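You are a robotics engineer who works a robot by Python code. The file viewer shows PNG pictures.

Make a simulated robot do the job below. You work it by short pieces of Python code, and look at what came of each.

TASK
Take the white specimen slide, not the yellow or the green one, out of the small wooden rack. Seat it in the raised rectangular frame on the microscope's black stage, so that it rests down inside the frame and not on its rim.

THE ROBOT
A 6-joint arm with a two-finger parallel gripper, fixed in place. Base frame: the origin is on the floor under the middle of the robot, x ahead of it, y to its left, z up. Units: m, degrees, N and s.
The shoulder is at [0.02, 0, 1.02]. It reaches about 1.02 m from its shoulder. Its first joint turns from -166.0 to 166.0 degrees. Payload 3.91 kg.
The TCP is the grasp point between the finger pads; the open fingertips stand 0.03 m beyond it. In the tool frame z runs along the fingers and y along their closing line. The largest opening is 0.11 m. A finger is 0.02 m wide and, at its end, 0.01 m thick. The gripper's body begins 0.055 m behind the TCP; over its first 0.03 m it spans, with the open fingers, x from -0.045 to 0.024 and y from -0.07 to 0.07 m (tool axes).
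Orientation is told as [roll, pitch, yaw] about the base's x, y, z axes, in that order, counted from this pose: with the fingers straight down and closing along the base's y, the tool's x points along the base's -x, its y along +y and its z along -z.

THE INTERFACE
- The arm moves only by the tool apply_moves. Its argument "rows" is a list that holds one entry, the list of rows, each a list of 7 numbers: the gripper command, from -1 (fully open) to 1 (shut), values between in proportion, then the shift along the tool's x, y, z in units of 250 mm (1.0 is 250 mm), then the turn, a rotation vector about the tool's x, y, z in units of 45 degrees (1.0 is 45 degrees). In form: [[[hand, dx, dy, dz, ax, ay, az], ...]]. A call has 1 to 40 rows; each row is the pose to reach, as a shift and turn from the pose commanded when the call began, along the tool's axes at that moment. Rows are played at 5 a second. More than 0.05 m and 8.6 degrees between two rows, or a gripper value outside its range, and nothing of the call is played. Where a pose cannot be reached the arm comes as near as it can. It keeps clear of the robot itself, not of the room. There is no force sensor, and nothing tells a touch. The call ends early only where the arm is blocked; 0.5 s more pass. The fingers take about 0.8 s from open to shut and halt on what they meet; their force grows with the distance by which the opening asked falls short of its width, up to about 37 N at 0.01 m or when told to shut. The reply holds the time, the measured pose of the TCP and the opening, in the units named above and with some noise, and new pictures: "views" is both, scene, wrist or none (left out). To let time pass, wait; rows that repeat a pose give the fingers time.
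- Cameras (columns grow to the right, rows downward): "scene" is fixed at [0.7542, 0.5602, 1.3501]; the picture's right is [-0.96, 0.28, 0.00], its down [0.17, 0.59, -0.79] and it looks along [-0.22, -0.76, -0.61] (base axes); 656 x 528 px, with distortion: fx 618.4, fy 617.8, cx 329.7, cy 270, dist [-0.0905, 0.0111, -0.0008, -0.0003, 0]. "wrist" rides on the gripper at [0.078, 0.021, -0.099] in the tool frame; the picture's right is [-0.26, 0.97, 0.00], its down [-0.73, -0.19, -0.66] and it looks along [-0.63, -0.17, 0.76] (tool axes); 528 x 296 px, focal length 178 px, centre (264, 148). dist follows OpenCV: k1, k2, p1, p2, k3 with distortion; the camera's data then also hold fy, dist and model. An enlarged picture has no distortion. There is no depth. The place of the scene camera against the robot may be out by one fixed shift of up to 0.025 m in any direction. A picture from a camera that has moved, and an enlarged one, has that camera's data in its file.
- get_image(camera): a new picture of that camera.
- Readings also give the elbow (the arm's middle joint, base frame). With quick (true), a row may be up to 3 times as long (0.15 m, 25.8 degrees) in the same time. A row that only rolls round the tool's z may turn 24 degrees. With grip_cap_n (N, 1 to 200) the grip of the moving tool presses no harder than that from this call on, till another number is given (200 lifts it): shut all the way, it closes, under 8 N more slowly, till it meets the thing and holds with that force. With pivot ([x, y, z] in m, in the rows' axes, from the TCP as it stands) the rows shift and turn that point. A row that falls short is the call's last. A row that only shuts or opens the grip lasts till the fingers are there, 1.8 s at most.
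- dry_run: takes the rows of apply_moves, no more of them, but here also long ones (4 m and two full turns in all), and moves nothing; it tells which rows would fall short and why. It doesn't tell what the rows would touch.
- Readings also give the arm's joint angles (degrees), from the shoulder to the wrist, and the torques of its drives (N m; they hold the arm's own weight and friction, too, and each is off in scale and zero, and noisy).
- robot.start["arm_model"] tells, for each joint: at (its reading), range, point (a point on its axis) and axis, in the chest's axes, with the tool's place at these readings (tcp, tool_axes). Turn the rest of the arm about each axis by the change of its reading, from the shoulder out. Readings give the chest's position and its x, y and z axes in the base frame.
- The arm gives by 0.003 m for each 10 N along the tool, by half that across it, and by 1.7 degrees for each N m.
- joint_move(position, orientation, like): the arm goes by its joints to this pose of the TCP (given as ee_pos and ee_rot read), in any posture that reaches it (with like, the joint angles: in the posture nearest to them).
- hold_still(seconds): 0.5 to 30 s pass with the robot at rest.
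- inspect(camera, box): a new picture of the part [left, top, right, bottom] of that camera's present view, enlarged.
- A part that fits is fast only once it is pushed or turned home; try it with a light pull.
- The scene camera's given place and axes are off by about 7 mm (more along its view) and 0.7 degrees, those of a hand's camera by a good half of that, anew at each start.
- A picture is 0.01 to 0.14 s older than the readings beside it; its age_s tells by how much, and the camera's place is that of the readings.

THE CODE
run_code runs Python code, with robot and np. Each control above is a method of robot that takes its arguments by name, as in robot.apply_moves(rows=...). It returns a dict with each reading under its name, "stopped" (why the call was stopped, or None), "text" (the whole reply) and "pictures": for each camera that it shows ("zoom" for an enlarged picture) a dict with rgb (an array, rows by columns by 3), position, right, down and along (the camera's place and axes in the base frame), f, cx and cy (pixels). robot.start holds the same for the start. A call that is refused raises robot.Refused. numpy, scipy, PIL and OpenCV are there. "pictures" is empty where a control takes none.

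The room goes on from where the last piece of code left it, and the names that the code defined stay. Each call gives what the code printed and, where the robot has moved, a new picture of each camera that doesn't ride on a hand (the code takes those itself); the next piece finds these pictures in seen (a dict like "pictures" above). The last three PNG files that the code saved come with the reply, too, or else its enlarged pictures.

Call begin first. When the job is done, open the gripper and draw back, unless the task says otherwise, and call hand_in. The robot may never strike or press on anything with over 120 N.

Request:
begin()

```text
The code runs in /workdir/runs/start0.
clock: 0.0
ee_pos: [0.5087, -0.0842, 1.0334]
ee_rot: [0.0, 0.0, 0.0]
width: 0.11
joint angles: [9.8, 23.1, 0.0, 89.2, 0.0, 67.6, -9.8]
joint torques: [-0.97, -18.29, 0.14, -8.62, 0.29, -0.23, 0.2]
elbow: [0.153, -0.0231, 1.4164]
chest position: [0.0006, -0.0005, 1.0194]
chest axes: [[1.0, 0.0, 0.0], [0.0, 1.0, 0.0], [0.0, 0.0, 1.0]]
at 0 s; pictures: scene
```

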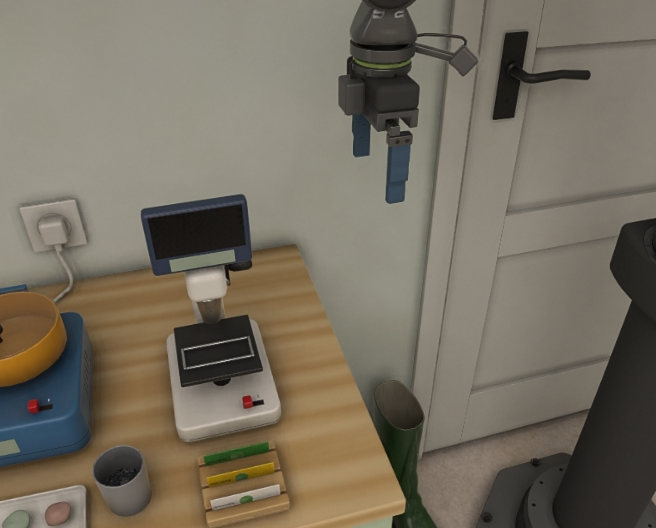

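```python
print(robot.start.keys())
print(robot.start['arm_model'])
for k,v in robot.start['pictures'].items():
    print(k,{a:b for a,b in v.items() if a!='rgb'})
r=robot.inspect(camera='scene',box=[170,410,320,528])
print(r['text'])
r=robot.inspect(camera='scene',box=[130,260,300,450])
r=robot.get_image(camera='wrist')
print(r['text'])
print({a:b for a,b in r['pictures']['wrist'].items() if a!='rgb'})
```

```text
dict_keys(['stopped', 'text', 'clock', 'ee_pos', 'ee_rot', 'width', 'joint angles', 'joint torques', 'elbow', 'chest position', 'chest axes', 'pictures', 'arm_model'])
{'at': [9.79, 23.12, 0.0, 89.23, -0.01, 67.64, -9.78], 'range': [[-164.0, 164.0], [-84.0, 118.0], [0.0, 0.0], [2.0, 152.0], [-164.0, 164.0], [-115.0, 115.0], [-172.0, 172.0]], 'point': [[0.02, 0.0, -0.17], [0.02, 0.0, 0.0], [0.0688, -0.0084, 0.1159], [0.1553, -0.0233, 0.398], [0.2608, -0.0415, 0.3216], [0.5087, -0.0843, 0.2182], [0.5087, -0.0843, 0.1482]], 'axis': [[0.0, 0.0, -1.0], [0.17, 0.9854, 0.0], [0.0, 0.0, 0.0], [0.17, 0.9854, 0.0], [0.9114, -0.1572, -0.3803], [0.1699, 0.9855, -0.0002], [0.0001, -0.0002, -1.0]], 'slides': [False, False, False, False, False, False, False], 'tcp': [0.5087, -0.0843, 0.0132], 'tool_axes': [[-1.0, 0.0001, -0.0001], [0.0001, 1.0, -0.0002], [0.0001, -0.0002, -1.0]]}
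scene {'position': array([0.7542, 0.5602, 1.3501]), 'right': array([-0.9612,  0.2759,  0.    ]), 'down': array([ 0.1684,  0.5869, -0.792 ]), 'along': array([-0.2185, -0.7612, -0.6106]), 'f': 618.4, 'cx': 329.7, 'cy': 270.0, 'fy': 617.8, 'dist': array([-0.0905,  0.0111, -0.0008, -0.0003,  0.    ]), 'model': 'radial', 'age_s': 0.085}
wrist {'position': array([ 0.4309, -0.0627,  1.1301]), 'right': array([ 2.586e-01,  9.660e-01, -2.000e-04]), 'down': array([ 0.7287, -0.195 ,  0.6564]), 'along': array([ 0.6341, -0.17  , -0.7544]), 'f': 177.9, 'cx': 264.0, 'cy': 148.0, 'age_s': 0.088}
4.27 times; it has an f, cx and cy of its own
taken
{'position': array([ 0.4309, -0.0627,  1.1301]), 'right': array([ 2.586e-01,  9.660e-01, -2.000e-04]), 'down': array([ 0.7287, -0.195 ,  0.6564]), 'along': array([ 0.6341, -0.17  , -0.7544]), 'f': 177.9, 'cx': 264.0, 'cy': 148.0, 'age_s': 0.088}
at 0 s; pictures: 002_zoom.png, 003_zoom.png
```

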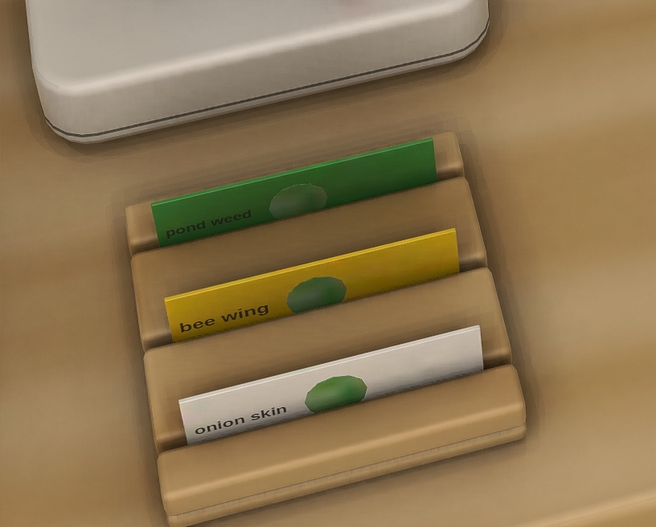

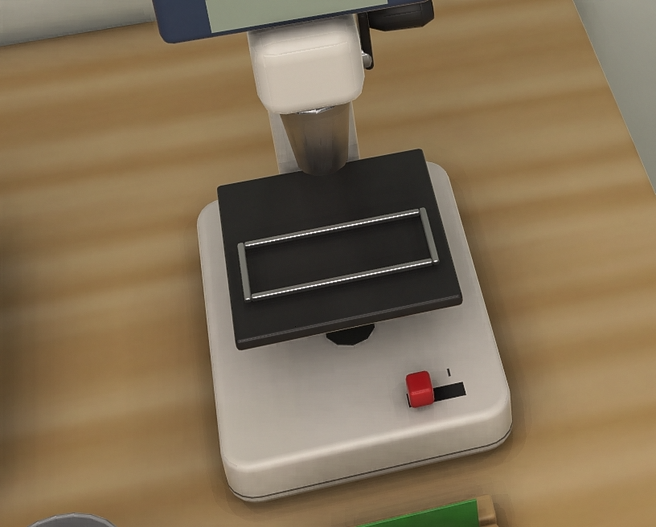

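```python
from PIL import Image
import cv2, os
from scipy.spatial.transform import Rotation as Rot
def save(p,name,scale=1):
    im=Image.fromarray(np.asarray(p['rgb']).astype(np.uint8))
    if scale!=1: im=im.resize((int(im.width*scale),int(im.height*scale)),Image.LANCZOS)
    im.save(name)
save(r['pictures']['wrist'],'w.png',2)
S0=robot.start['pictures']['scene']
save(S0,'s.png',2)
print(os.getcwd(), os.listdir('.'))
```

```text
/workdir/runs/start0 ['now.json', '.link', '.new', '.mark', 's.png', 'w.png', '.shown', 'printed.txt', 'pics']
at 0 s; pictures: w.png, s.png
```

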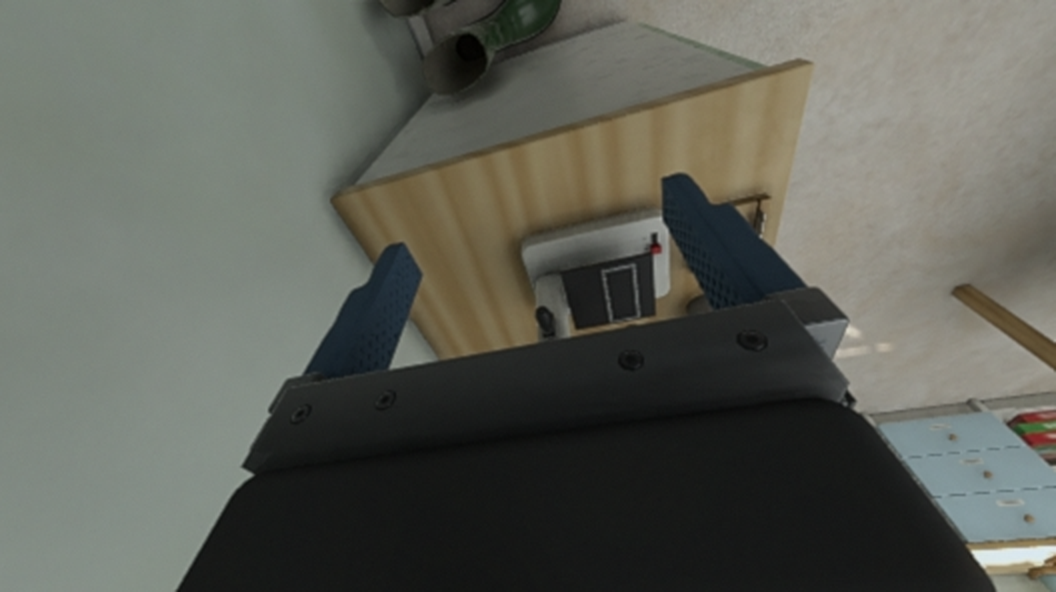

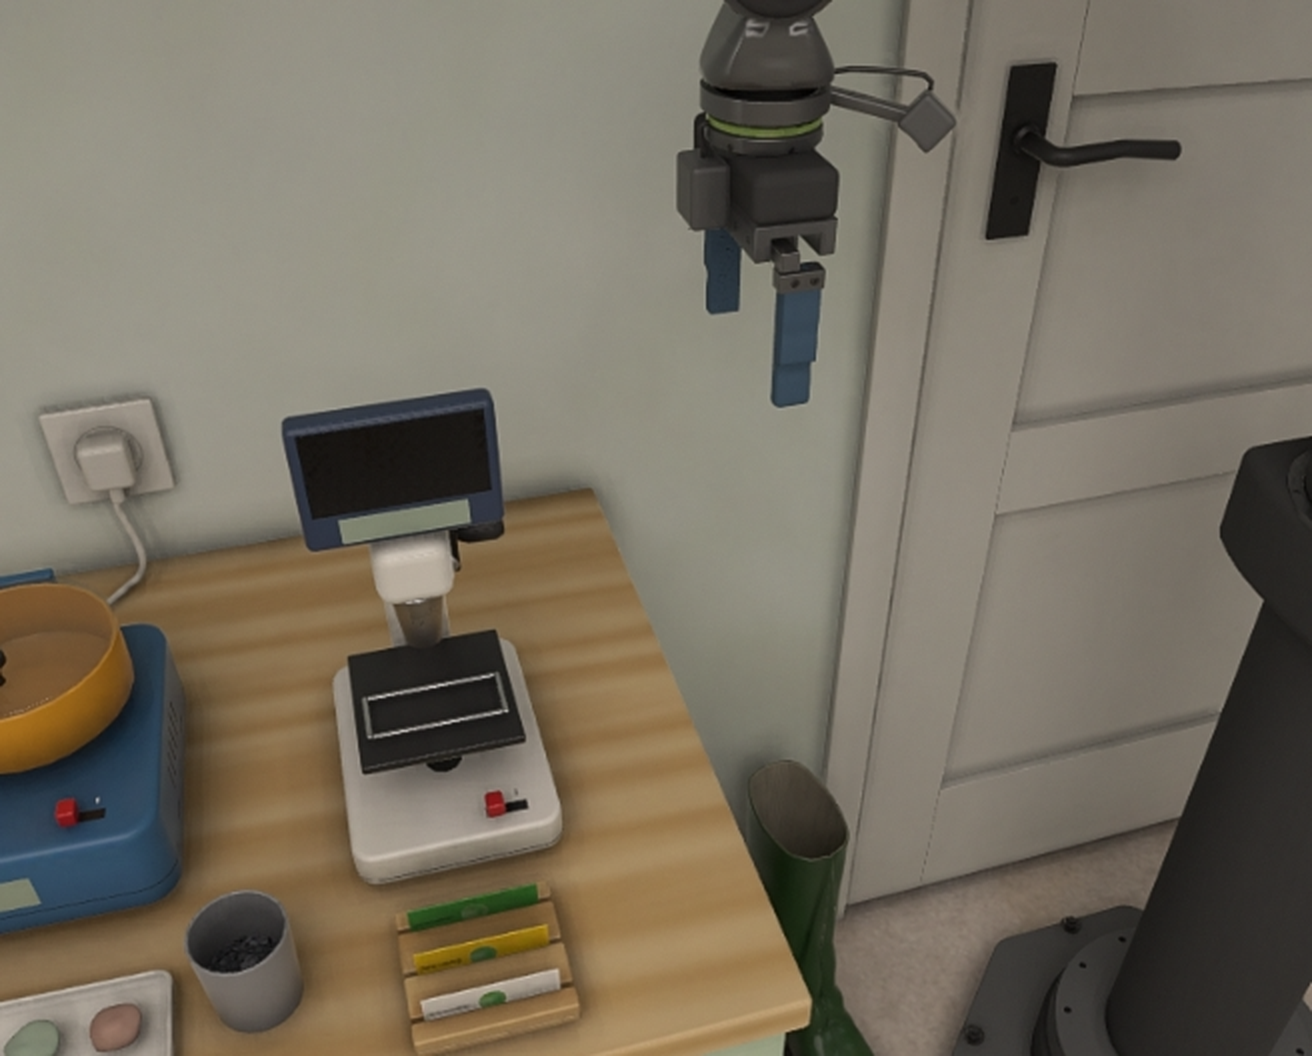

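```python
def ray(p,u,v):
    f=p['f']; fy=p.get('fy',f)
    if p.get('dist') is not None and np.any(np.asarray(p['dist'])!=0):
        K=np.array([[f,0,p['cx']],[0,fy,p['cy']],[0,0,1]])
        x,y=cv2.undistortPoints(np.array([[[u,v]]],float),K,np.asarray(p['dist'],float))[0,0]
    else:
        x=(u-p['cx'])/f; y=(v-p['cy'])/fy
    d=np.asarray(p['along'])+x*np.asarray(p['right'])+y*np.asarray(p['down'])
    return np.asarray(p['position'],float), d/np.linalg.norm(d)
def proj(p,P):
    P=np.atleast_2d(P)-np.asarray(p['position'])
    c=np.stack([P@p['right'],P@p['down'],P@p['along']],1)
    f=p['f']; fy=p.get('fy',f)
    K=np.array([[f,0,p['cx']],[0,fy,p['cy']],[0,0,1]])
    d=np.asarray(p['dist'],float) if p.get('dist') is not None else np.zeros(5)
    return cv2.projectPoints(c,np.zeros(3),np.zeros(3),K,d)[0][:,0]
def tri(rays):
    A=np.zeros((3,3));b=np.zeros(3)
    for o,d in rays:
        M=np.eye(3)-np.outer(d,d);A+=M;b+=M@o
    P=np.linalg.solve(A,b)
    return P,[np.linalg.norm(np.cross(P-o,d)) for o,d in rays]
def onz(p,u,v,z):
    o,d=ray(p,u,v); return o+d*(z-o[2])/d[2]
np.set_printoptions(precision=4,suppress=True,linewidth=150)
W0=r['pictures']['wrist']
pairs={'f_back_robot':((500,674),(602,268)),'f_front_robot':((507,711),(634,265)),'f_front_far':((370,736),(640,316)),'f_back_far':((365,699),(610,321)),
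'tab_back':((594,489),(333,197)),'tab_front':((809,1003),(812,65)),'switch':((494,802),(656,248))}
for k,(a,b) in pairs.items():
    print(k,*tri([ray(S0,a[0]/2,a[1]/2),ray(W0,b[0]/2,b[1]/2)]))
```

```text
f_back_robot [ 0.6957 -0.0402  0.7846] [np.float64(0.005123040309037049), np.float64(0.005123040309036954)]
f_front_robot [ 0.6983 -0.0031  0.7873] [np.float64(0.005734560815962884), np.float64(0.005734560815963026)]
f_front_far [ 0.784  -0.0021  0.7895] [np.float64(0.004887141581899602), np.float64(0.004887141581899526)]
f_back_far [ 0.7847 -0.0407  0.7865] [np.float64(0.006210190410327214), np.float64(0.006210190410326952)]
tab_back [ 0.5596 -0.3553  0.6956] [np.float64(0.007075248294309668), np.float64(0.007075248294309498)]
tab_front [0.5623 0.2016 0.7027] [np.float64(0.001786629501160357), np.float64(0.0017866295011605198)]
switch [0.7155 0.0326 0.7431] [np.float64(0.003923799683760945), np.float64(0.003923799683760823)]
at 0 s; pictures: none, as the robot has not moved
```

```python
R0=np.diag([-1.,1,-1])
def rpy2R(rpy): return Rot.from_euler('xyz',rpy,degrees=True).as_matrix()@R0
def R2rpy(R): return Rot.from_matrix(R@R0.T).as_euler('xyz',degrees=True)
class St: pass
st=St(); st.p=np.array(robot.start['ee_pos'],float); st.R=rpy2R(robot.start['ee_rot']); st.g=-1.; st.last=robot.start
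def mkrows(way,g=None,step=0.03,astep=6.,p0=None,Rs=None):
    p0=st.p if p0 is None else p0; Rs=st.R if Rs is None else Rs
    g=st.g if g is None else g
    rows=[];poses=[];pa,Ra=p0,Rs
    for pb,Rb in way:
        pb=np.asarray(pb,float)
        rv=Rot.from_matrix(Ra.T@Rb).as_rotvec()
        n=max(1,int(np.ceil(max(np.linalg.norm(pb-pa)/step,np.degrees(np.linalg.norm(rv))/astep)-1e-9)))
        for i in range(1,n+1):
            p=pa+(pb-pa)*i/n; R=Ra@Rot.from_rotvec(rv*i/n).as_matrix()
            rows.append([g]+list(Rs.T@(p-p0)/0.25)+list(Rot.from_matrix(Rs.T@R).as_rotvec(degrees=True)/45))
            poses.append((p,R))
        pa,Ra=pb,Rb
    return [[float(x) for x in r_] for r_ in rows],poses
def report(r):
    p=np.array(r['ee_pos']);R=rpy2R(r['ee_rot'])
    print('pos',p,'rot',r['ee_rot'],'w',r['width'],'err mm',(p-st.p)*1000,'deg',Rot.from_matrix(R@st.R.T).as_rotvec(degrees=True).round(2),'stopped',r['stopped'])
    print('  q',r['joint angles'],'tq',r['joint torques'])
def move(p=None,R=None,g=None,step=0.03,astep=6.,hold=1,quiet=False,**kw):
    p=st.p if p is None else np.asarray(p,float); R=st.R if R is None else R
    if g is not None: st.g=g
    _,poses=mkrows([(p,R)],step=step,astep=astep)
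    poses=poses+[poses[-1]]*hold
    while poses:
        ch,poses=poses[:40],poses[40:]
        rows,_=mkrows(ch,step=1,astep=90)
        r=robot.apply_moves(rows=[rows],views='none',**kw)
        st.p,st.R=ch[-1]; st.last=r
        if r['stopped']:
            print('STOPPED',r['text']); st.p=np.array(r['ee_pos']); st.R=rpy2R(r['ee_rot']); break
    if not quiet: report(r)
    return r
def dry(way):
    rows,_=mkrows(way,step=1,astep=90)
    r=robot.dry_run(rows=[rows]); print(r['text']); return r
def Rzx(z,x):
    z=np.array(z,float);z/=np.linalg.norm(z);x=np.array(x,float);x-=z*(x@z);x/=np.linalg.norm(x)
    return np.stack([x,np.cross(z,x),z],1)
shots={}
def shot(name,cam='wrist',box=None,scale=None,show=True):
    r=robot.get_image(camera=cam) if box is None else robot.inspect(camera=cam,box=[int(b) for b in box])
    p=dict(r['pictures'][cam if box is None else 'zoom'])
    p['ee']=(np.array(st.last['ee_pos']),rpy2R(st.last['ee_rot'])); p['cmd']=(st.p.copy(),st.R.copy()); p['cam']=cam; p['q']=st.last['joint angles']
    shots[name]=p
    if show: save(p,name+'.png',scale or (2 if box is None else 1))
    return p
R1=rpy2R([0,-45,0])
dry([([0.54,0.02,0.93],R1)])
move([0.54,0.02,0.93],R1)
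p=shot('a1')
```

```text
would fall short: row 1 (row 1: the arm can't take that pose from this posture; short by 0.016 m and 5.0 degrees; another posture of the arm reaches the last pose)
pos [0.5372 0.0085 0.9417] rot [0.3, -39.9, -0.1] w 0.11 err mm [ -2.8 -11.5  11.7] deg [0.23 5.1  0.1 ] stopped None
  q [-1.2, 23.7, 0.0, 114.5, -16.5, 2.0, 17.5] tq [-0.68, -16.6, 0.16, -6.23, 0.36, -0.88, 0.24]
at 2 s; pictures: scene, a1.png
```

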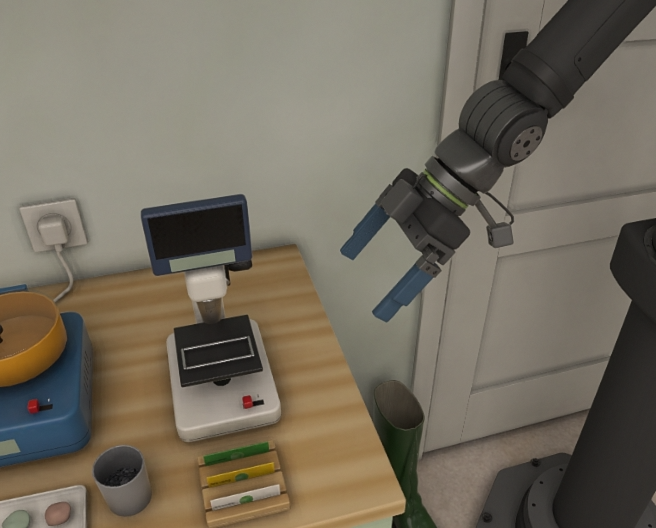

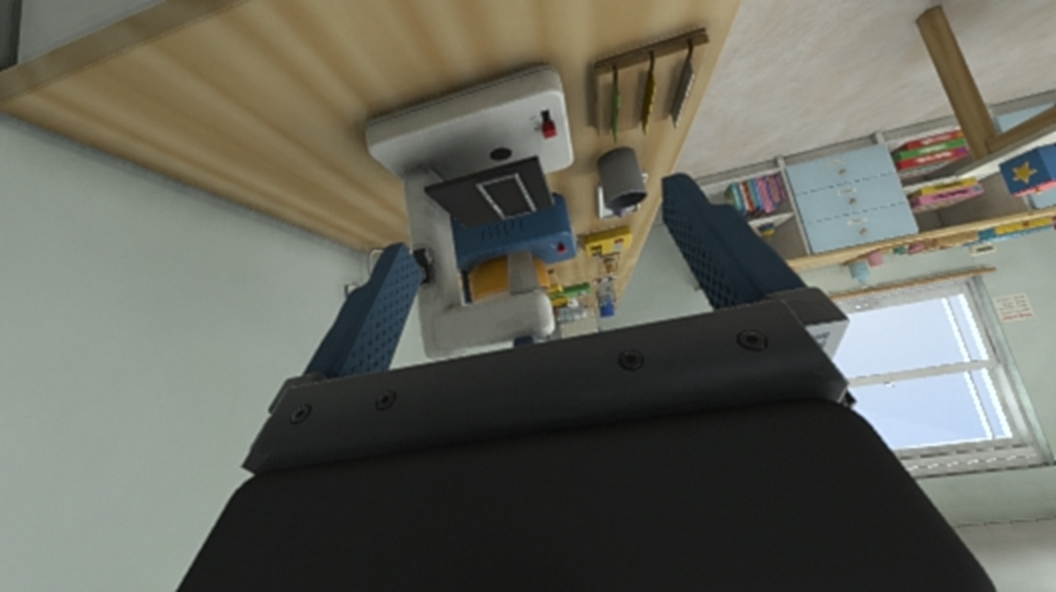

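```python
p=shot('a1m',box=[170,20,310,190])
print({a:b for a,b in p.items() if a!='rgb'},p['rgb'].shape)
p=shot('a1r',box=[280,5,380,75])
p=shot('a1f',box=[205,65,295,125])
```

```text
{'position': array([0.4141, 0.03  , 0.9645]), 'right': array([0.1958, 0.9658, 0.1701]), 'down': array([ 0.14  , -0.1992,  0.9699]), 'along': array([ 0.9705, -0.1662, -0.1742]), 'f': 309.7, 'cx': 305.8, 'cy': 222.9, 'age_s': 0.078, 'ee': (array([0.5372, 0.0085, 0.9417]), array([[-0.7672, -0.0016,  0.6414],
       [ 0.0013,  1.    ,  0.0041],
       [-0.6414,  0.004 , -0.7672]])), 'cmd': (array([0.54, 0.02, 0.93]), array([[-0.7071,  0.    ,  0.7071],
       [ 0.    ,  1.    ,  0.    ],
       [-0.7071,  0.    , -0.7071]])), 'cam': 'wrist', 'q': [-1.2, 23.7, 0.0, 114.5, -16.5, 2.0, 17.5]} (296, 528, 3)
at 2 s; pictures: a1m.png, a1r.png, a1f.png
```

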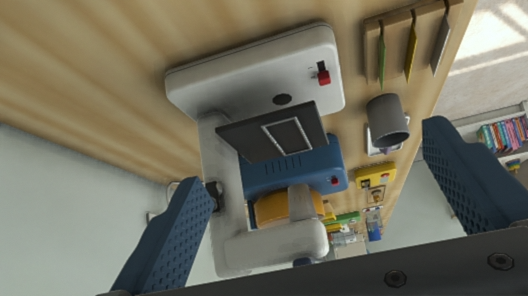

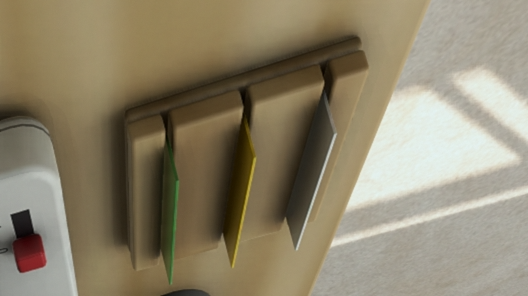

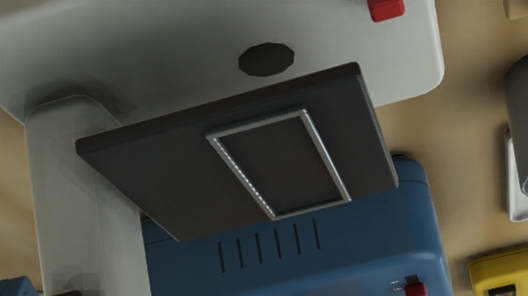

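```python
from scipy.optimize import least_squares
AM=robot.start['arm_model']; CH=np.array([0,0,1.02])
def fk(q,pts=False):
    T=np.eye(4);P=[]
    for i in range(7):
        a=np.array(AM['axis'][i]);o=np.array(AM['point'][i])
        P.append((T@np.r_[o,1])[:3]+CH)
        if np.linalg.norm(a)<.5: continue
        Rr=Rot.from_rotvec(a/np.linalg.norm(a)*np.radians(q[i]-AM['at'][i])).as_matrix()
        M=np.eye(4);M[:3,:3]=Rr;M[:3,3]=o-Rr@o;T=T@M
    p=(T@np.r_[AM['tcp'],1])[:3]+CH; R=T[:3,:3]@np.array(AM['tool_axes']).T
    return (p,R,np.array(P)) if pts else (p,R)
idx=[0,1,3,4,5,6]
def ik(p,R,q0):
    def full(x):
        q=np.zeros(7);q[idx]=x;return q
    def f(x):
        a,b=fk(full(x));return np.r_[(a-p)*100,Rot.from_matrix(b@R.T).as_rotvec()*20]
    s=least_squares(f,np.array(q0,float)[idx])
    return full(s.x).round(1),round(s.cost,5)
print(fk(st.last['joint angles'])[0],st.last['ee_pos'])
def Rpick(b,yaw=0):
    b=np.radians(b);return Rot.from_euler('z',yaw,degrees=True).as_matrix()@Rzx([0,-np.sin(b),-np.cos(b)],[0,np.cos(b),-np.sin(b)])
def Rplace(a,yaw=0):
    a=np.radians(a);return Rot.from_euler('z',yaw,degrees=True).as_matrix()@Rzx([0,-np.cos(a),-np.sin(a)],[0,-np.sin(a),np.cos(a)])
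for b in (0,20,30,45):
    print('pick',b,ik(np.array([.74,.17,.76]),Rpick(b),[-15,50,0,60,0,60,90]))
for a in (20,30,45):
    print('place',a,ik(np.array([.74,.0,.80]),Rplace(a),[-15,50,0,60,-60,90,-90]),ik(np.array([.74,.0,.80]),Rplace(a),[-15,50,0,60,60,90,-90]))
A1=shots['a1m']
for k,(a,b) in {'obj_tip':((424,640),(299,186)),'headfront_bot':((414,596),(328,250))}.items():
    print(k,*tri([ray(S0,a[0]/2,a[1]/2),ray(A1,*b)]))
```

```text
[0.537  0.0089 0.9411] [0.5372, 0.0085, 0.9417]
pick 0 (array([-13.3,  73.4,   0. ,  42.7,   0. ,  63.8, 103.3]), np.float64(0.0))
pick 20 (array([-18.4,  77.6,   0. ,  35.8, -19.7,  74.1, 115.2]), np.float64(0.0))
pick 30 (array([-20.7,  81. ,   0. ,  31. , -28.3,  80.8, 118.5]), np.float64(0.0))
pick 45 (array([-23.6,  87.8,   0. ,  21.6, -40.4,  91.8, 120.2]), np.float64(0.0))
place 20 (array([-15. ,  83.6,   0. ,  36.4, -65.3,  92.2, -56.8]), np.float64(0.0)) (array([-15. ,  83.6,   0. ,  36.4, -65.3,  92.2, -56.8]), np.float64(0.0))
place 30 (array([-13.8,  79.7,   0. ,  39.7, -57.4,  86.3, -58. ]), np.float64(0.0)) (array([-13.8,  79.7,   0. ,  39.7, -57.4,  86.3, -58. ]), np.float64(0.0))
place 45 (array([-11.4,  74.5,   0. ,  43.9, -45.2,  77.7, -62. ]), np.float64(0.0)) (array([-11.4,  74.5,   0. ,  43.9, -45.2,  77.7, -62. ]), np.float64(0.0))
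obj_tip [ 0.7397 -0.0189  0.855 ] [np.float64(0.011353572535555993), np.float64(0.011353572535555963)]
headfront_bot [0.7406 0.0058 0.9231] [np.float64(0.02094152676120064), np.float64(0.02094152676120074)]
at 2 s; pictures: none, as the robot has not moved
```

```python
def sync():
    st.p=np.array(st.last['ee_pos'],float); st.R=rpy2R(st.last['ee_rot'])
sync()
move([0.56,0.12,0.95],rpy2R([0,0,0]))
sync()
dry([([0.66,0.22,0.92],Rpick(0))])
move([0.66,0.22,0.92],Rpick(0))
p=shot('a2')
```

```text
pos [0.5592 0.1192 0.9505] rot [0.0, 0.1, -0.2] w 0.11 err mm [-0.8 -0.8  0.5] deg [ 0.   0.1 -0.2] stopped None
  q [-12.5, 35.7, 0.0, 84.0, 0.0, 60.4, 12.7] tq [-0.42, -22.84, 0.16, -8.23, 0.39, -0.23, 0.15]
every row is in reach
pos [0.6595 0.2209 0.9193] rot [0.2, 0.0, -89.9] w 0.11 err mm [-0.5  0.9 -0.7] deg [ 0.  -0.2  0.1] stopped None
  q [-19.1, 52.8, 0.0, 58.5, -0.1, 68.6, 109.1] tq [-0.95, -30.27, 0.19, -8.58, 0.32, -0.33, 0.15]
at 8 s; pictures: scene, a2.png
```

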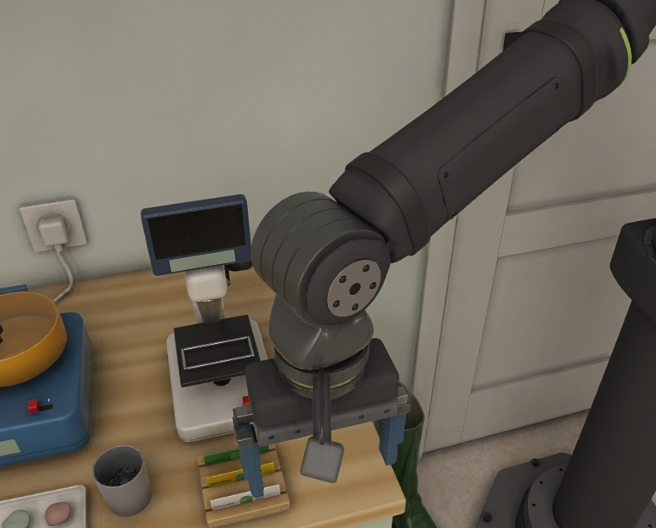

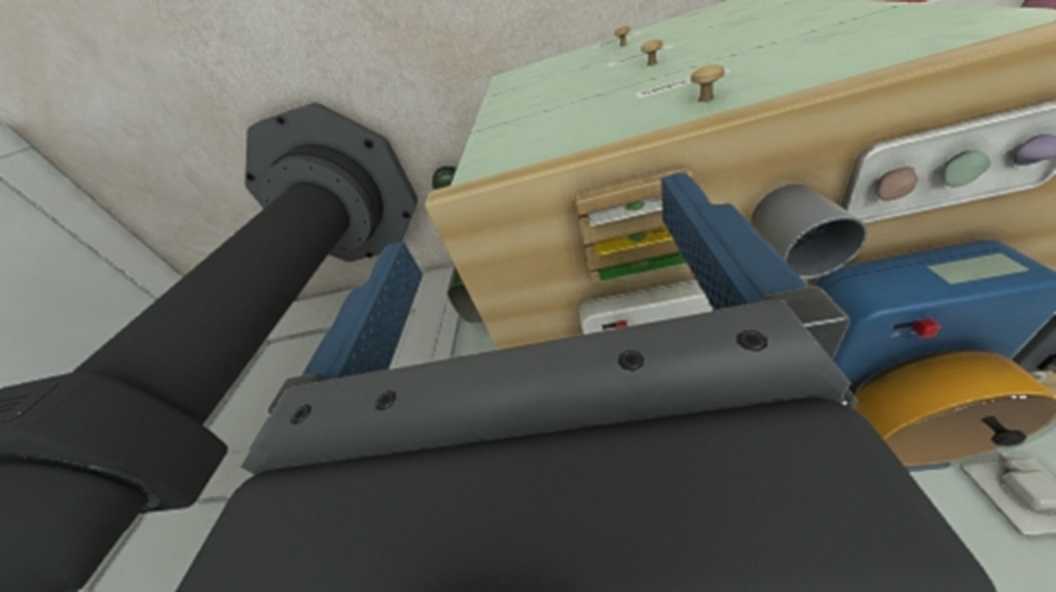

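```python
def campose(p,R):
    return None
def zoom(name,P,mag=4,cam='wrist',show=True,scale=2):
    full=robot.get_image(camera=cam).get('pictures')[cam]
    u,v=proj(full,np.array(P,float))[0]
    H,W=full['rgb'].shape[:2]
    w,h=W/mag/2,H/mag/2
    u=np.clip(u,w,W-w);v=np.clip(v,h,H-h)
    p=shot(name,cam,[round(u-w),round(v-h),round(u+w),round(v+h)],scale=scale,show=show)
    p['full']={k:full[k] for k in full if k!='rgb'}
    return p
print(onz(S0,211,500.5,0.73),onz(S0,280,486,0.73))
move([0.735,0.19,0.84],Rpick(0))
p=shot('a3')
p=zoom('a3z',[0.74,0.14,0.72],4)
```

```text
[0.7766 0.1571 0.73  ] [0.698  0.1595 0.73  ]
pos [0.7387 0.1909 0.8393] rot [0.1, 0.0, -89.8] w 0.11 err mm [ 3.7  0.9 -0.7] deg [ 0.  -0.1  0.2] stopped None
  q [-14.9, 67.6, 0.0, 42.2, 0.0, 70.2, 104.8] tq [-1.11, -33.88, -0.01, -8.67, 0.19, -0.31, 0.23]
at 9 s; pictures: scene, a3.png, a3z.png
```

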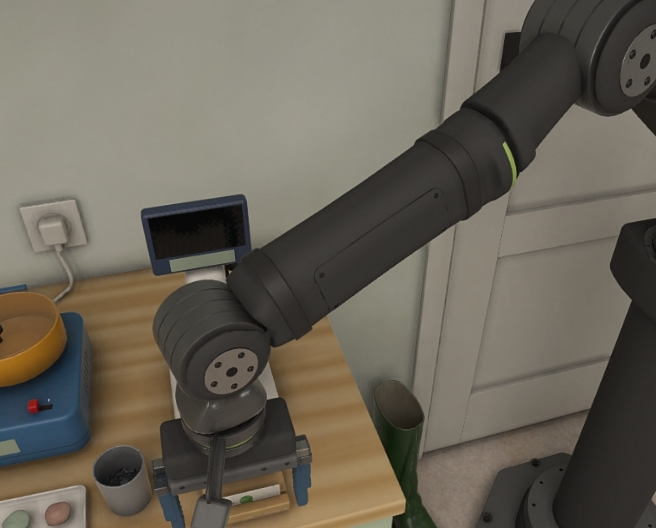

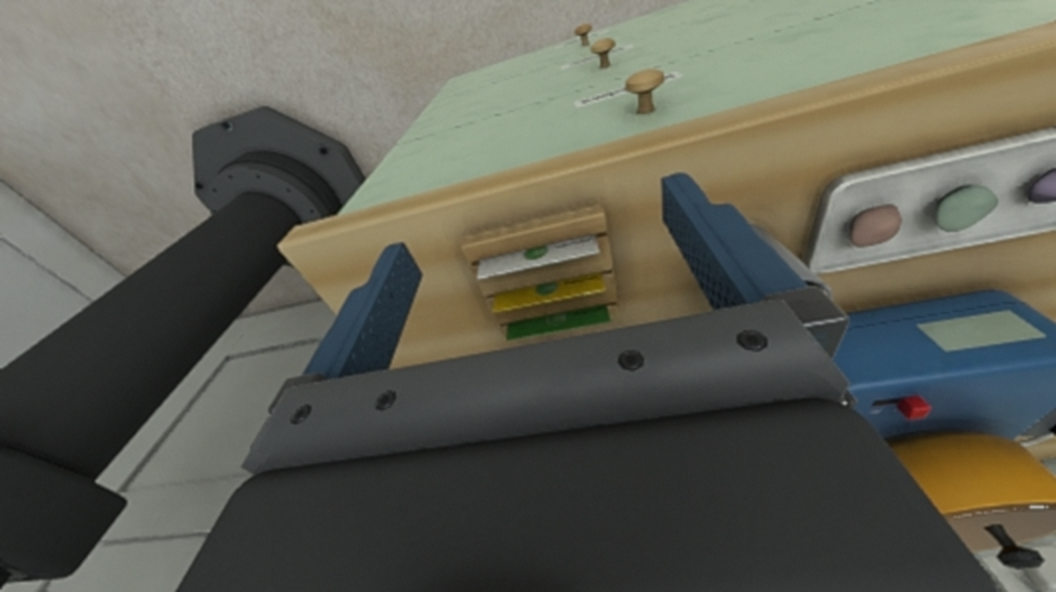

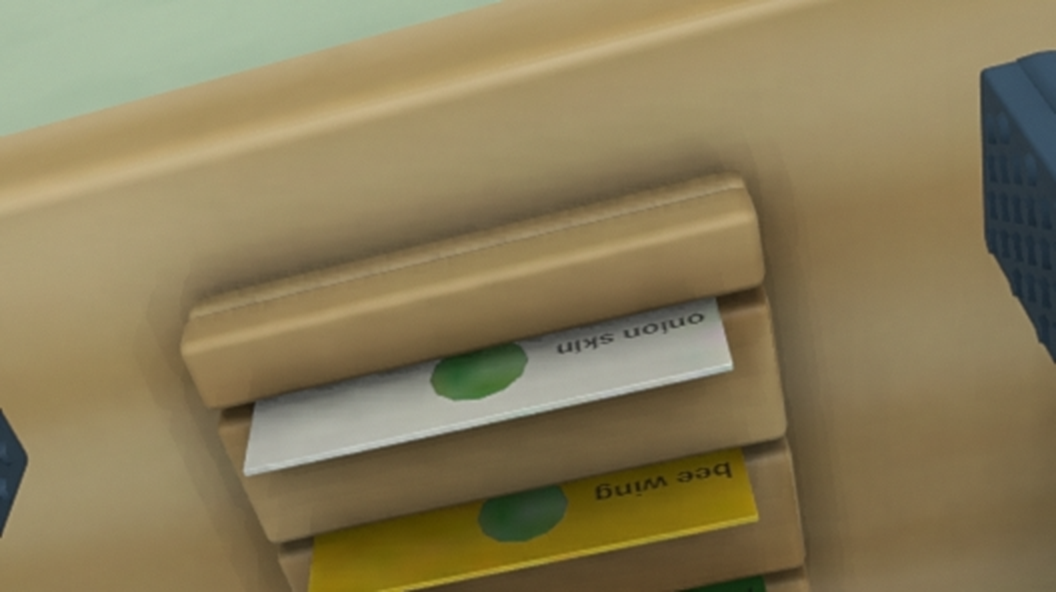

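```python
for i in range(3):
    r=robot.hold_still(seconds=0.5); report(r); st.last=r
p=zoom('b1',[0.738,0.15,0.722],4)
move([0.735,0.20,0.80],Rpick(30),hold=3)
r=robot.hold_still(seconds=0.5); report(r); st.last=r
p=zoom('b2',[0.738,0.15,0.722],3.5)
p=shot('b2f')
```

```text
pos [0.7384 0.191  0.8394] rot [0.2, 0.0, -89.8] w 0.11 err mm [ 3.4  1.  -0.6] deg [ 0.  -0.2  0.2] stopped None
  q [-14.9, 67.5, 0.0, 42.4, 0.0, 70.0, 104.8] tq [-0.91, -34.2, 0.15, -8.72, 0.27, -0.34, 0.19]
pos [0.7384 0.191  0.8395] rot [0.2, 0.0, -89.8] w 0.11 err mm [ 3.4  1.  -0.5] deg [ 0.  -0.2  0.2] stopped None
  q [-14.9, 67.5, 0.0, 42.4, 0.0, 70.0, 104.8] tq [-0.85, -33.78, 0.18, -9.17, 0.31, -0.26, 0.22]
pos [0.7384 0.191  0.8395] rot [0.2, 0.0, -89.8] w 0.11 err mm [ 3.4  1.  -0.5] deg [ 0.  -0.2  0.2] stopped None
  q [-14.9, 67.5, 0.0, 42.4, 0.0, 70.0, 104.8] tq [-0.78, -33.57, 0.26, -8.97, 0.25, -0.24, 0.2]
pos [0.7352 0.2009 0.8   ] rot [0.2, -29.9, -90.1] w 0.11 err mm [0.2 0.9 0. ] deg [ 0.1  -0.17 -0.  ] stopped None
  q [-23.0, 78.9, 0.0, 29.4, -27.6, 84.9, 118.8] tq [-0.89, -36.02, 0.21, -8.48, -0.19, -0.11, 0.17]
pos [0.7353 0.2008 0.8001] rot [0.2, -29.9, -90.1] w 0.11 err mm [0.3 0.8 0.1] deg [ 0.1  -0.17 -0.  ] stopped None
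  q [-23.0, 78.8, 0.0, 29.4, -27.5, 84.9, 118.8] tq [-0.75, -35.73, 0.23, -8.54, -0.26, 0.0, 0.2]
at 12 s; pictures: scene, b1.png, b2.png, b2f.png
```

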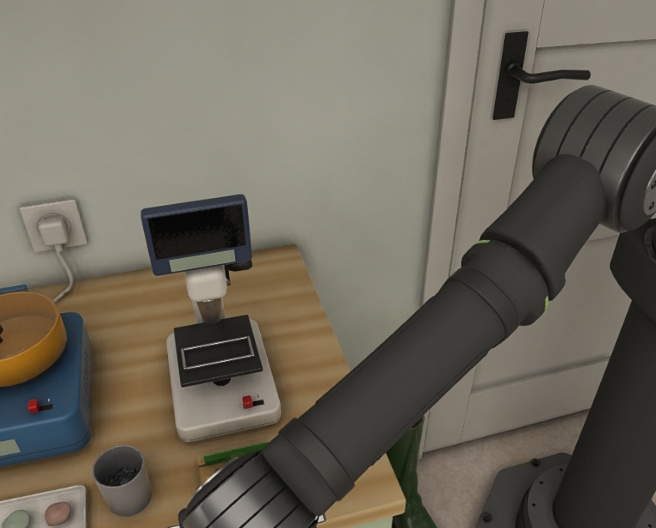

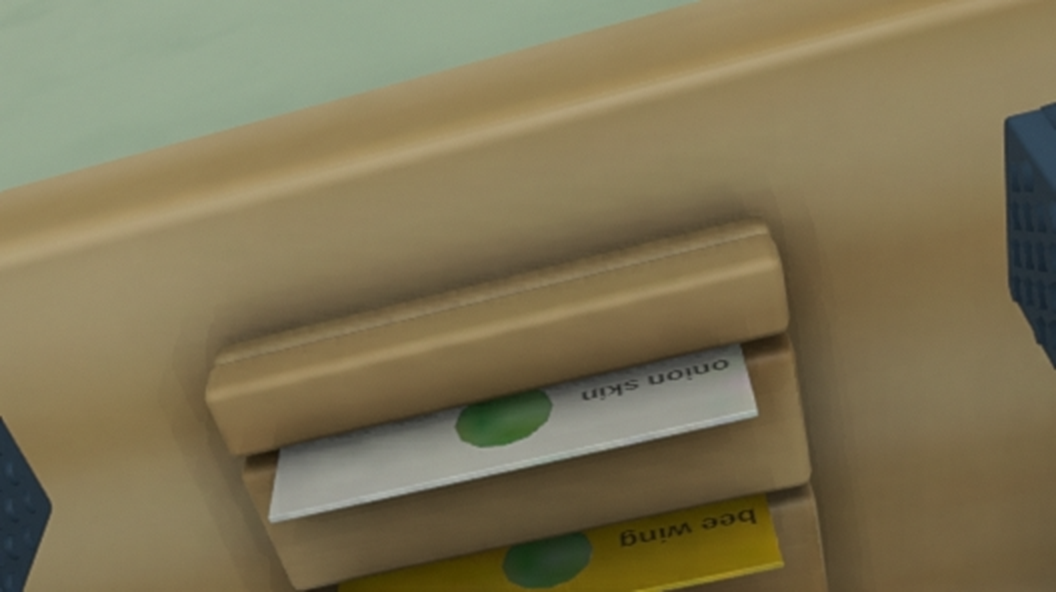

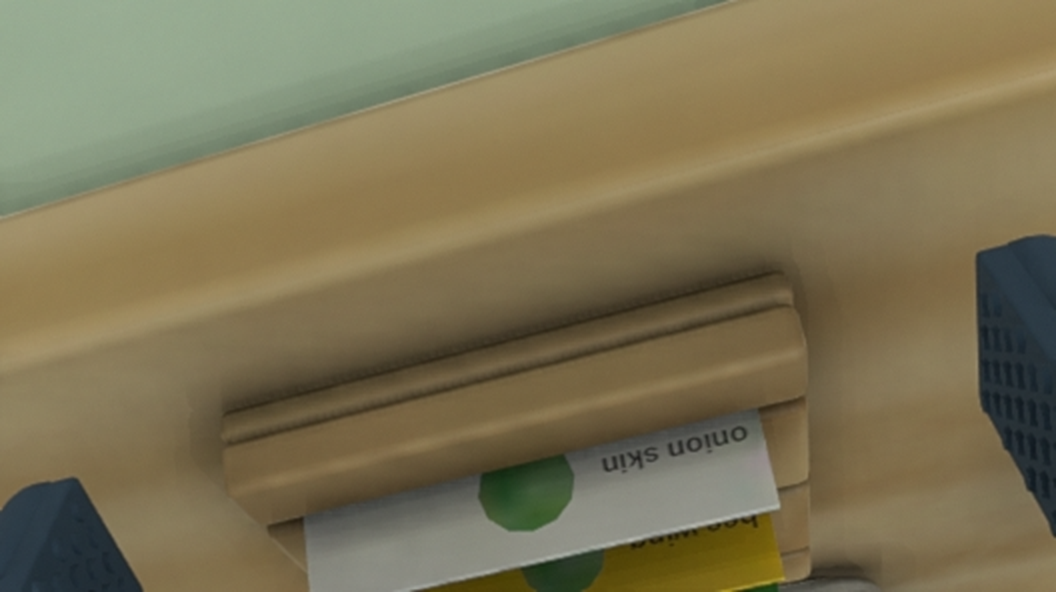

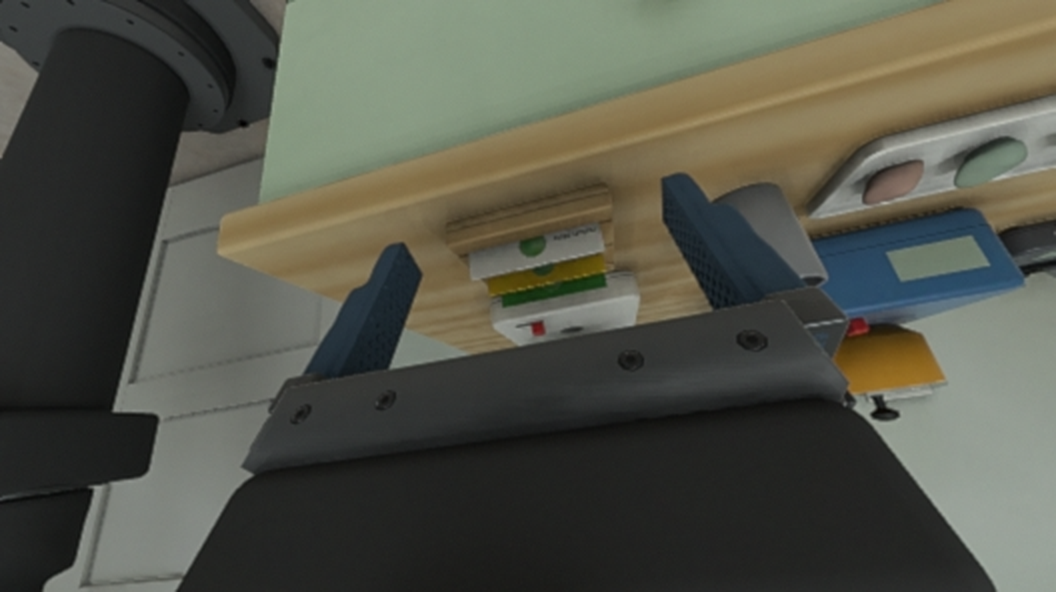

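```python
def rr(n,u,v,s=2): return ray(shots[n],(u+.5)/s-.5,(v+.5)/s-.5)
print('near',tri([rr('b1',269,520),rr('a1r',335,132,1),rr('b2f',471,280)]))
print('far',tri([rr('b1',757,415),rr('a1r',297,249,1),rr('b2',779,509)]))
p=zoom('b2',[0.738,0.16,0.74],3.5)
```

```text
near (array([0.6943, 0.146 , 0.7639]), [np.float64(0.0004824680733542277), np.float64(0.002050101781091896), np.float64(0.001878618944026651)])
far (array([0.7691, 0.147 , 0.7646]), [np.float64(0.0012797348621747273), np.float64(0.002476156410933626), np.float64(0.0017318419839390563)])
at 12 s; pictures: b2.png
```

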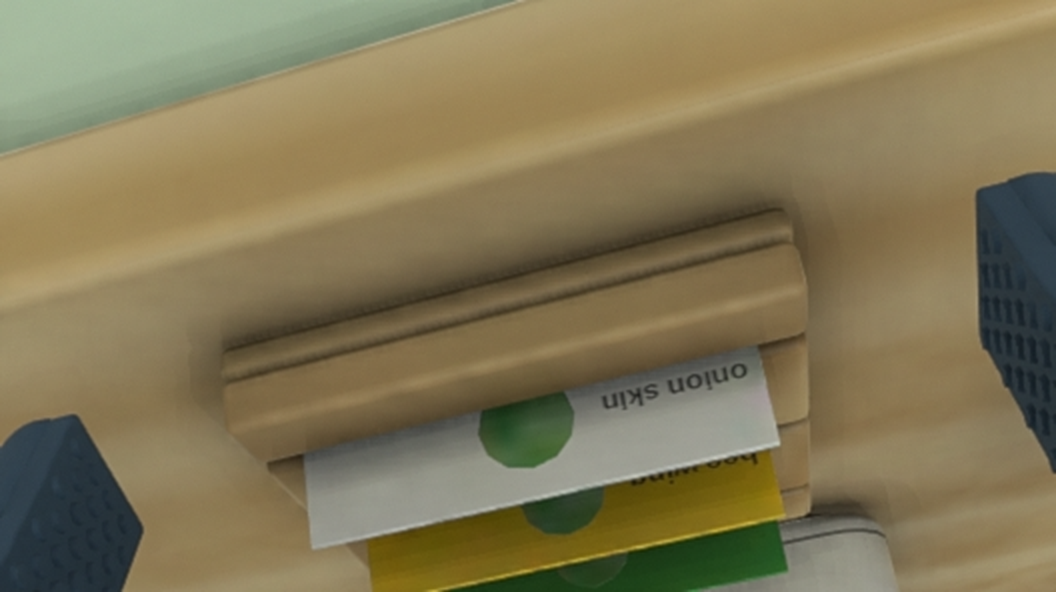

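```python
def settle(t=0.5):
    r=robot.hold_still(seconds=t); st.last=r; return r
SL=np.array([0.732,0.146,0.758])
move([0.735,0.20,0.84],Rpick(20),quiet=True)
move([0.70,0.17,0.85],rpy2R([0,0,-45]),quiet=True); report(settle())
p=zoom('b3',SL,3.5)
move([0.69,0.16,0.85],rpy2R([0,0,10]),quiet=True); report(settle())
p=zoom('b4',SL,3.5)
move([0.71,0.18,0.86],rpy2R([0,0,-60]),quiet=True)
move([0.755,0.18,0.85],rpy2R([0,0,-140]),quiet=True); report(settle())
p=zoom('b5',SL,3.5)
```

```text
pos [0.6996 0.1702 0.8491] rot [0.0, -0.2, -44.9] w 0.11 err mm [-0.4  0.2 -0.9] deg [-0.14 -0.14  0.1 ] stopped None
  q [-14.1, 60.7, 0.0, 54.4, -0.3, 64.7, 59.2] tq [-0.93, -31.36, 0.33, -8.73, 0.28, -0.25, 0.27]
pos [0.6916 0.1622 0.8485] rot [-0.1, -0.2, 10.0] w 0.11 err mm [ 1.6  2.2 -1.5] deg [-0.06 -0.21 -0.  ] stopped None
  q [-13.5, 59.3, 0.0, 57.3, 0.0, 63.3, 3.6] tq [-0.93, -30.98, 0.21, -8.26, 0.29, -0.24, 0.24]
pos [0.7567 0.1812 0.8491] rot [-0.1, -0.1, -140.1] w 0.11 err mm [ 1.7  1.2 -0.9] deg [ 0.01  0.14 -0.1 ] stopped None
  q [-13.8, 69.5, 0.0, 36.8, 0.1, 73.8, 153.8] tq [-0.85, -34.7, 0.37, -9.03, 0.29, -0.32, 0.16]
at 25 s; pictures: scene, b3.png, b4.png, b5.png
```

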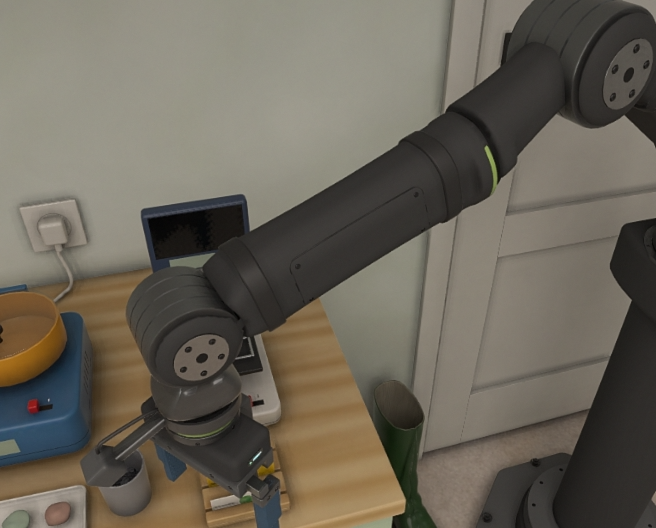

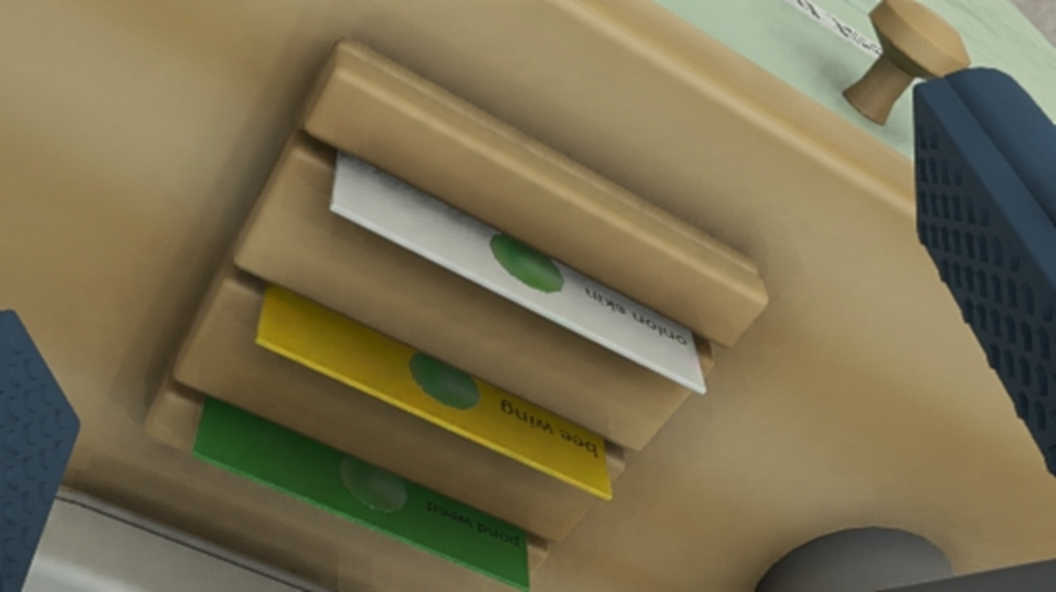

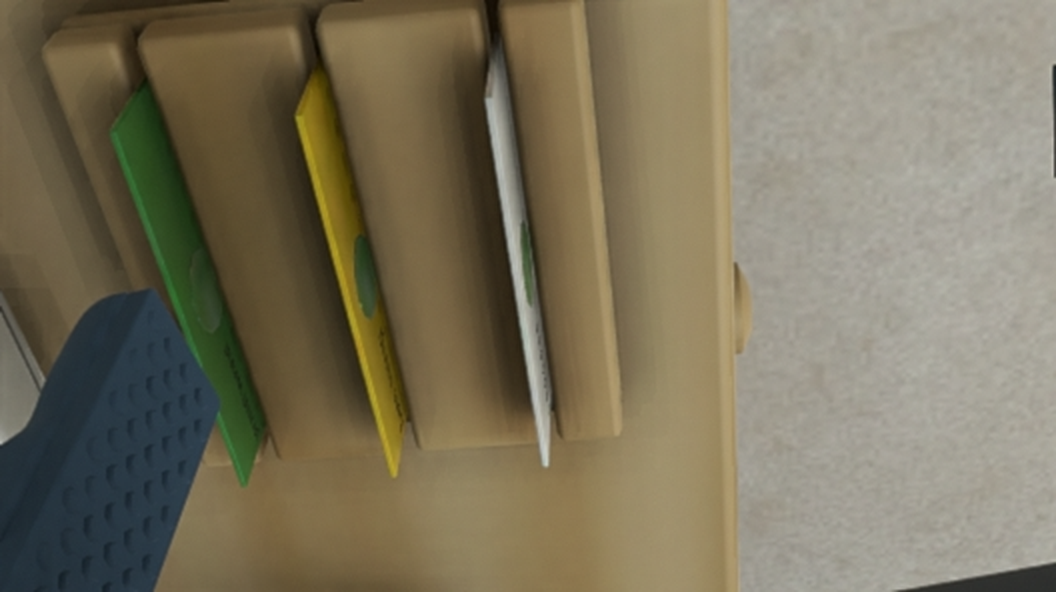

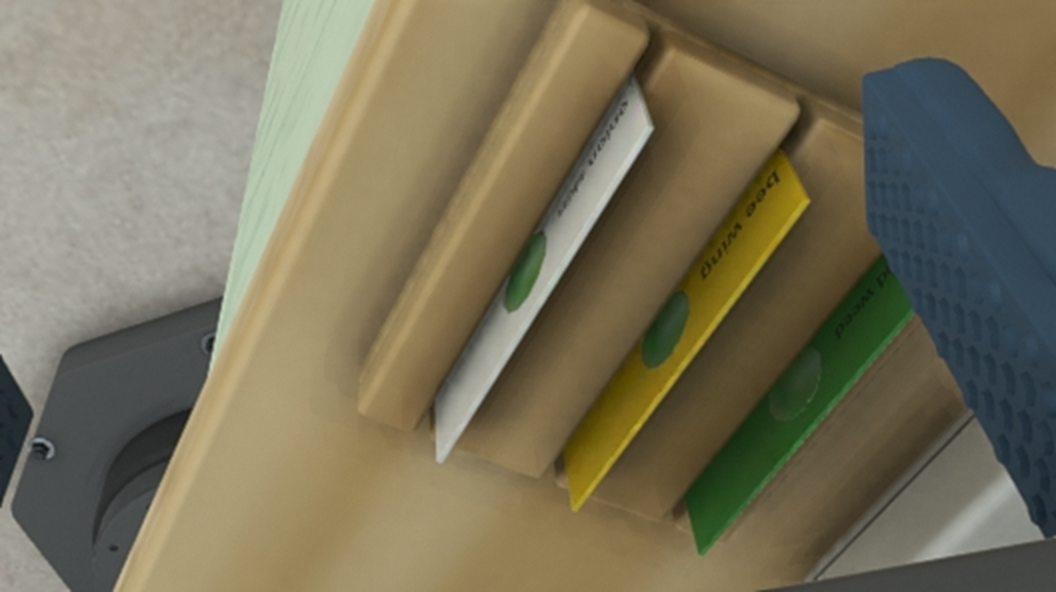

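```python
obs=[]
def add(n,d,s=2):
    for k,(u,v) in d.items(): obs.append((n,k,(u+.5)/s-.5,(v+.5)/s-.5))
add('b1',dict(Wn=(270,520),Wf=(757,415),Yf=(783,565)))
add('b2',dict(Wn=(313,548),Wf=(779,444),Yf=(783,516),Gf=(787,570)))
add('b3',dict(Wn=(332,209),Wf=(705,390),Yn=(257,341),Yf=(611,497),Gn=(194,453)))
add('b4',dict(Wn=(489,98),Wf=(546,465),Yn=(298,116),Yf=(394,476),Gn=(114,132),Gf=(245,485)))
add('b5',dict(Wf=(651,127),Wn=(441,461),Yf=(808,201),Yn=(576,510),Gn=(703,553)))
add('a1r',dict(Wn=(335,132),Wf=(297,249),Yn=(254,158),Yf=(233,267),Gn=(177,180),Gf=(170,284)),1)
cal=np.zeros(6)
def corr(p,c=None):
    c=cal if c is None else c
    if p.get('cam')!='wrist': return p
    Re=p['ee'][1]; q=dict(p)
    dR=Re@Rot.from_rotvec(c[3:]).as_matrix()@Re.T
    q['position']=np.asarray(p['position'])+Re@c[:3]
    for k in ('right','down','along'): q[k]=dR@np.asarray(p[k])
    return q
def pj(p,P):
    d=np.atleast_2d(P)-p['position']; z=d@p['along']
    return np.stack([p['cx']+p['f']*(d@p['right'])/z,p['cy']+p['f']*(d@p['down'])/z],1)
def BA(obs,verbose=True):
    global cal
    names=sorted({o[1] for o in obs}); views=sorted({o[0] for o in obs})
    P0=[tri([ray(corr(shots[o[0]]),o[2],o[3]) for o in obs if o[1]==k])[0] for k in names]
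    def f(x):
        c=x[:6];P=x[6:6+3*len(names)].reshape(-1,3); dv=x[6+3*len(names):].reshape(-1,6)
        cs={}
        for i,n in enumerate(views):
            q=corr(shots[n],c); dR=Rot.from_rotvec(dv[i,3:]).as_matrix()
            q['position']=q['position']+dv[i,:3]
            for k in ('right','down','along'): q[k]=dR@q[k]
            cs[n]=q
        res=[(pj(cs[n],P[names.index(k)])[0]-[u,v])/0.7 for n,k,u,v in obs]
        return np.r_[np.ravel(res),c[:3]/0.004,c[3:]/np.radians(.4),(dv[:,:3]/0.0002).ravel(),(dv[:,3:]/np.radians(.05)).ravel()]
    s=least_squares(f,np.r_[cal,np.ravel(P0),np.zeros(6*len(views))],x_scale=1e-3)
    cal=s.x[:6].copy(); P=dict(zip(names,s.x[6:6+3*len(names)].reshape(-1,3)))
    sd=np.sqrt(np.diag(np.linalg.inv(s.jac.T@s.jac)))
    if verbose:
        print('cal mm',cal[:3]*1000,'deg',np.degrees(cal[3:]),'sd',sd[:3]*1000,np.degrees(sd[3:6]),'rms px',np.sqrt(np.mean(s.fun[:2*len(obs)]**2))*.7,'cost',s.cost)
        for i,k in enumerate(names): print(k,P[k],sd[6+3*i:9+3*i]*1000)
        e=np.linalg.norm(s.fun[:2*len(obs)].reshape(-1,2),axis=1)*.7
        print([(obs[i][:2],round(e[i],1)) for i in np.argsort(-e)[:4]])
    return P
PT=BA(obs)
for c in 'WYG': print(c,np.linalg.norm(PT[c+'n']-PT[c+'f']))
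```

```text
cal mm [-0.4464  1.1323 -4.9378] deg [ 0.2859 -0.6262  0.6898] sd [0.9225 0.7764 1.034 ] [0.1364 0.1615 0.2194] rms px 0.3898975233910354 cost 20.206727920944058
Gf [0.7681 0.0852 0.771 ] [0.3954 0.4477 0.8444]
Gn [0.6935 0.0856 0.7706] [0.4101 0.3648 0.7972]
Wf [0.7685 0.145  0.7711] [0.2859 0.2693 0.8134]
Wn [0.6937 0.145  0.7708] [0.3114 0.2547 0.7878]
Yf [0.7683 0.1152 0.7713] [0.3004 0.3307 0.8239]
Yn [0.6936 0.1152 0.771 ] [0.3501 0.2987 0.8076]
[(('b3', 'Wf'), np.float64(1.0)), (('a1r', 'Wn'), np.float64(0.9)), (('b2', 'Wn'), np.float64(0.9)), (('b1', 'Yf'), np.float64(0.8))]
W 0.07486191439895226
Y 0.07476356145980573
G 0.07461471082264656
at 25 s; pictures: none, as the robot has not moved
```

```python
move([0.72,0.23,0.88],rpy2R([0,0,-60]),quiet=True)
move([0.72,0.23,0.88],rpy2R([0,0,30]),quiet=True)
move([0.73,0.17,0.88],Rplace(30)); report(settle())
p=shot('c1f')
p=zoom('c1',[0.735,-0.02,0.82],3.5)
```

```text
pos [0.732  0.1714 0.879 ] rot [-0.3, 60.0, 89.7] w 0.11 err mm [ 2.   1.4 -1. ] deg [-0.   -0.15 -0.04] stopped None
  q [-26.1, 82.1, 0.0, 21.8, -53.4, 104.5, -64.0] tq [-1.22, -35.77, 0.16, -9.33, -0.76, 0.28, 0.21]
pos [0.7319 0.1715 0.8789] rot [-0.3, 59.9, 89.6] w 0.11 err mm [ 1.9  1.5 -1.1] deg [ 0.1  -0.15 -0.14] stopped None
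  q [-26.1, 82.1, 0.0, 21.8, -53.3, 104.5, -63.9] tq [-0.79, -35.92, 0.24, -8.8, -0.6, 0.19, 0.26]
at 36 s; pictures: scene, c1f.png, c1.png
```

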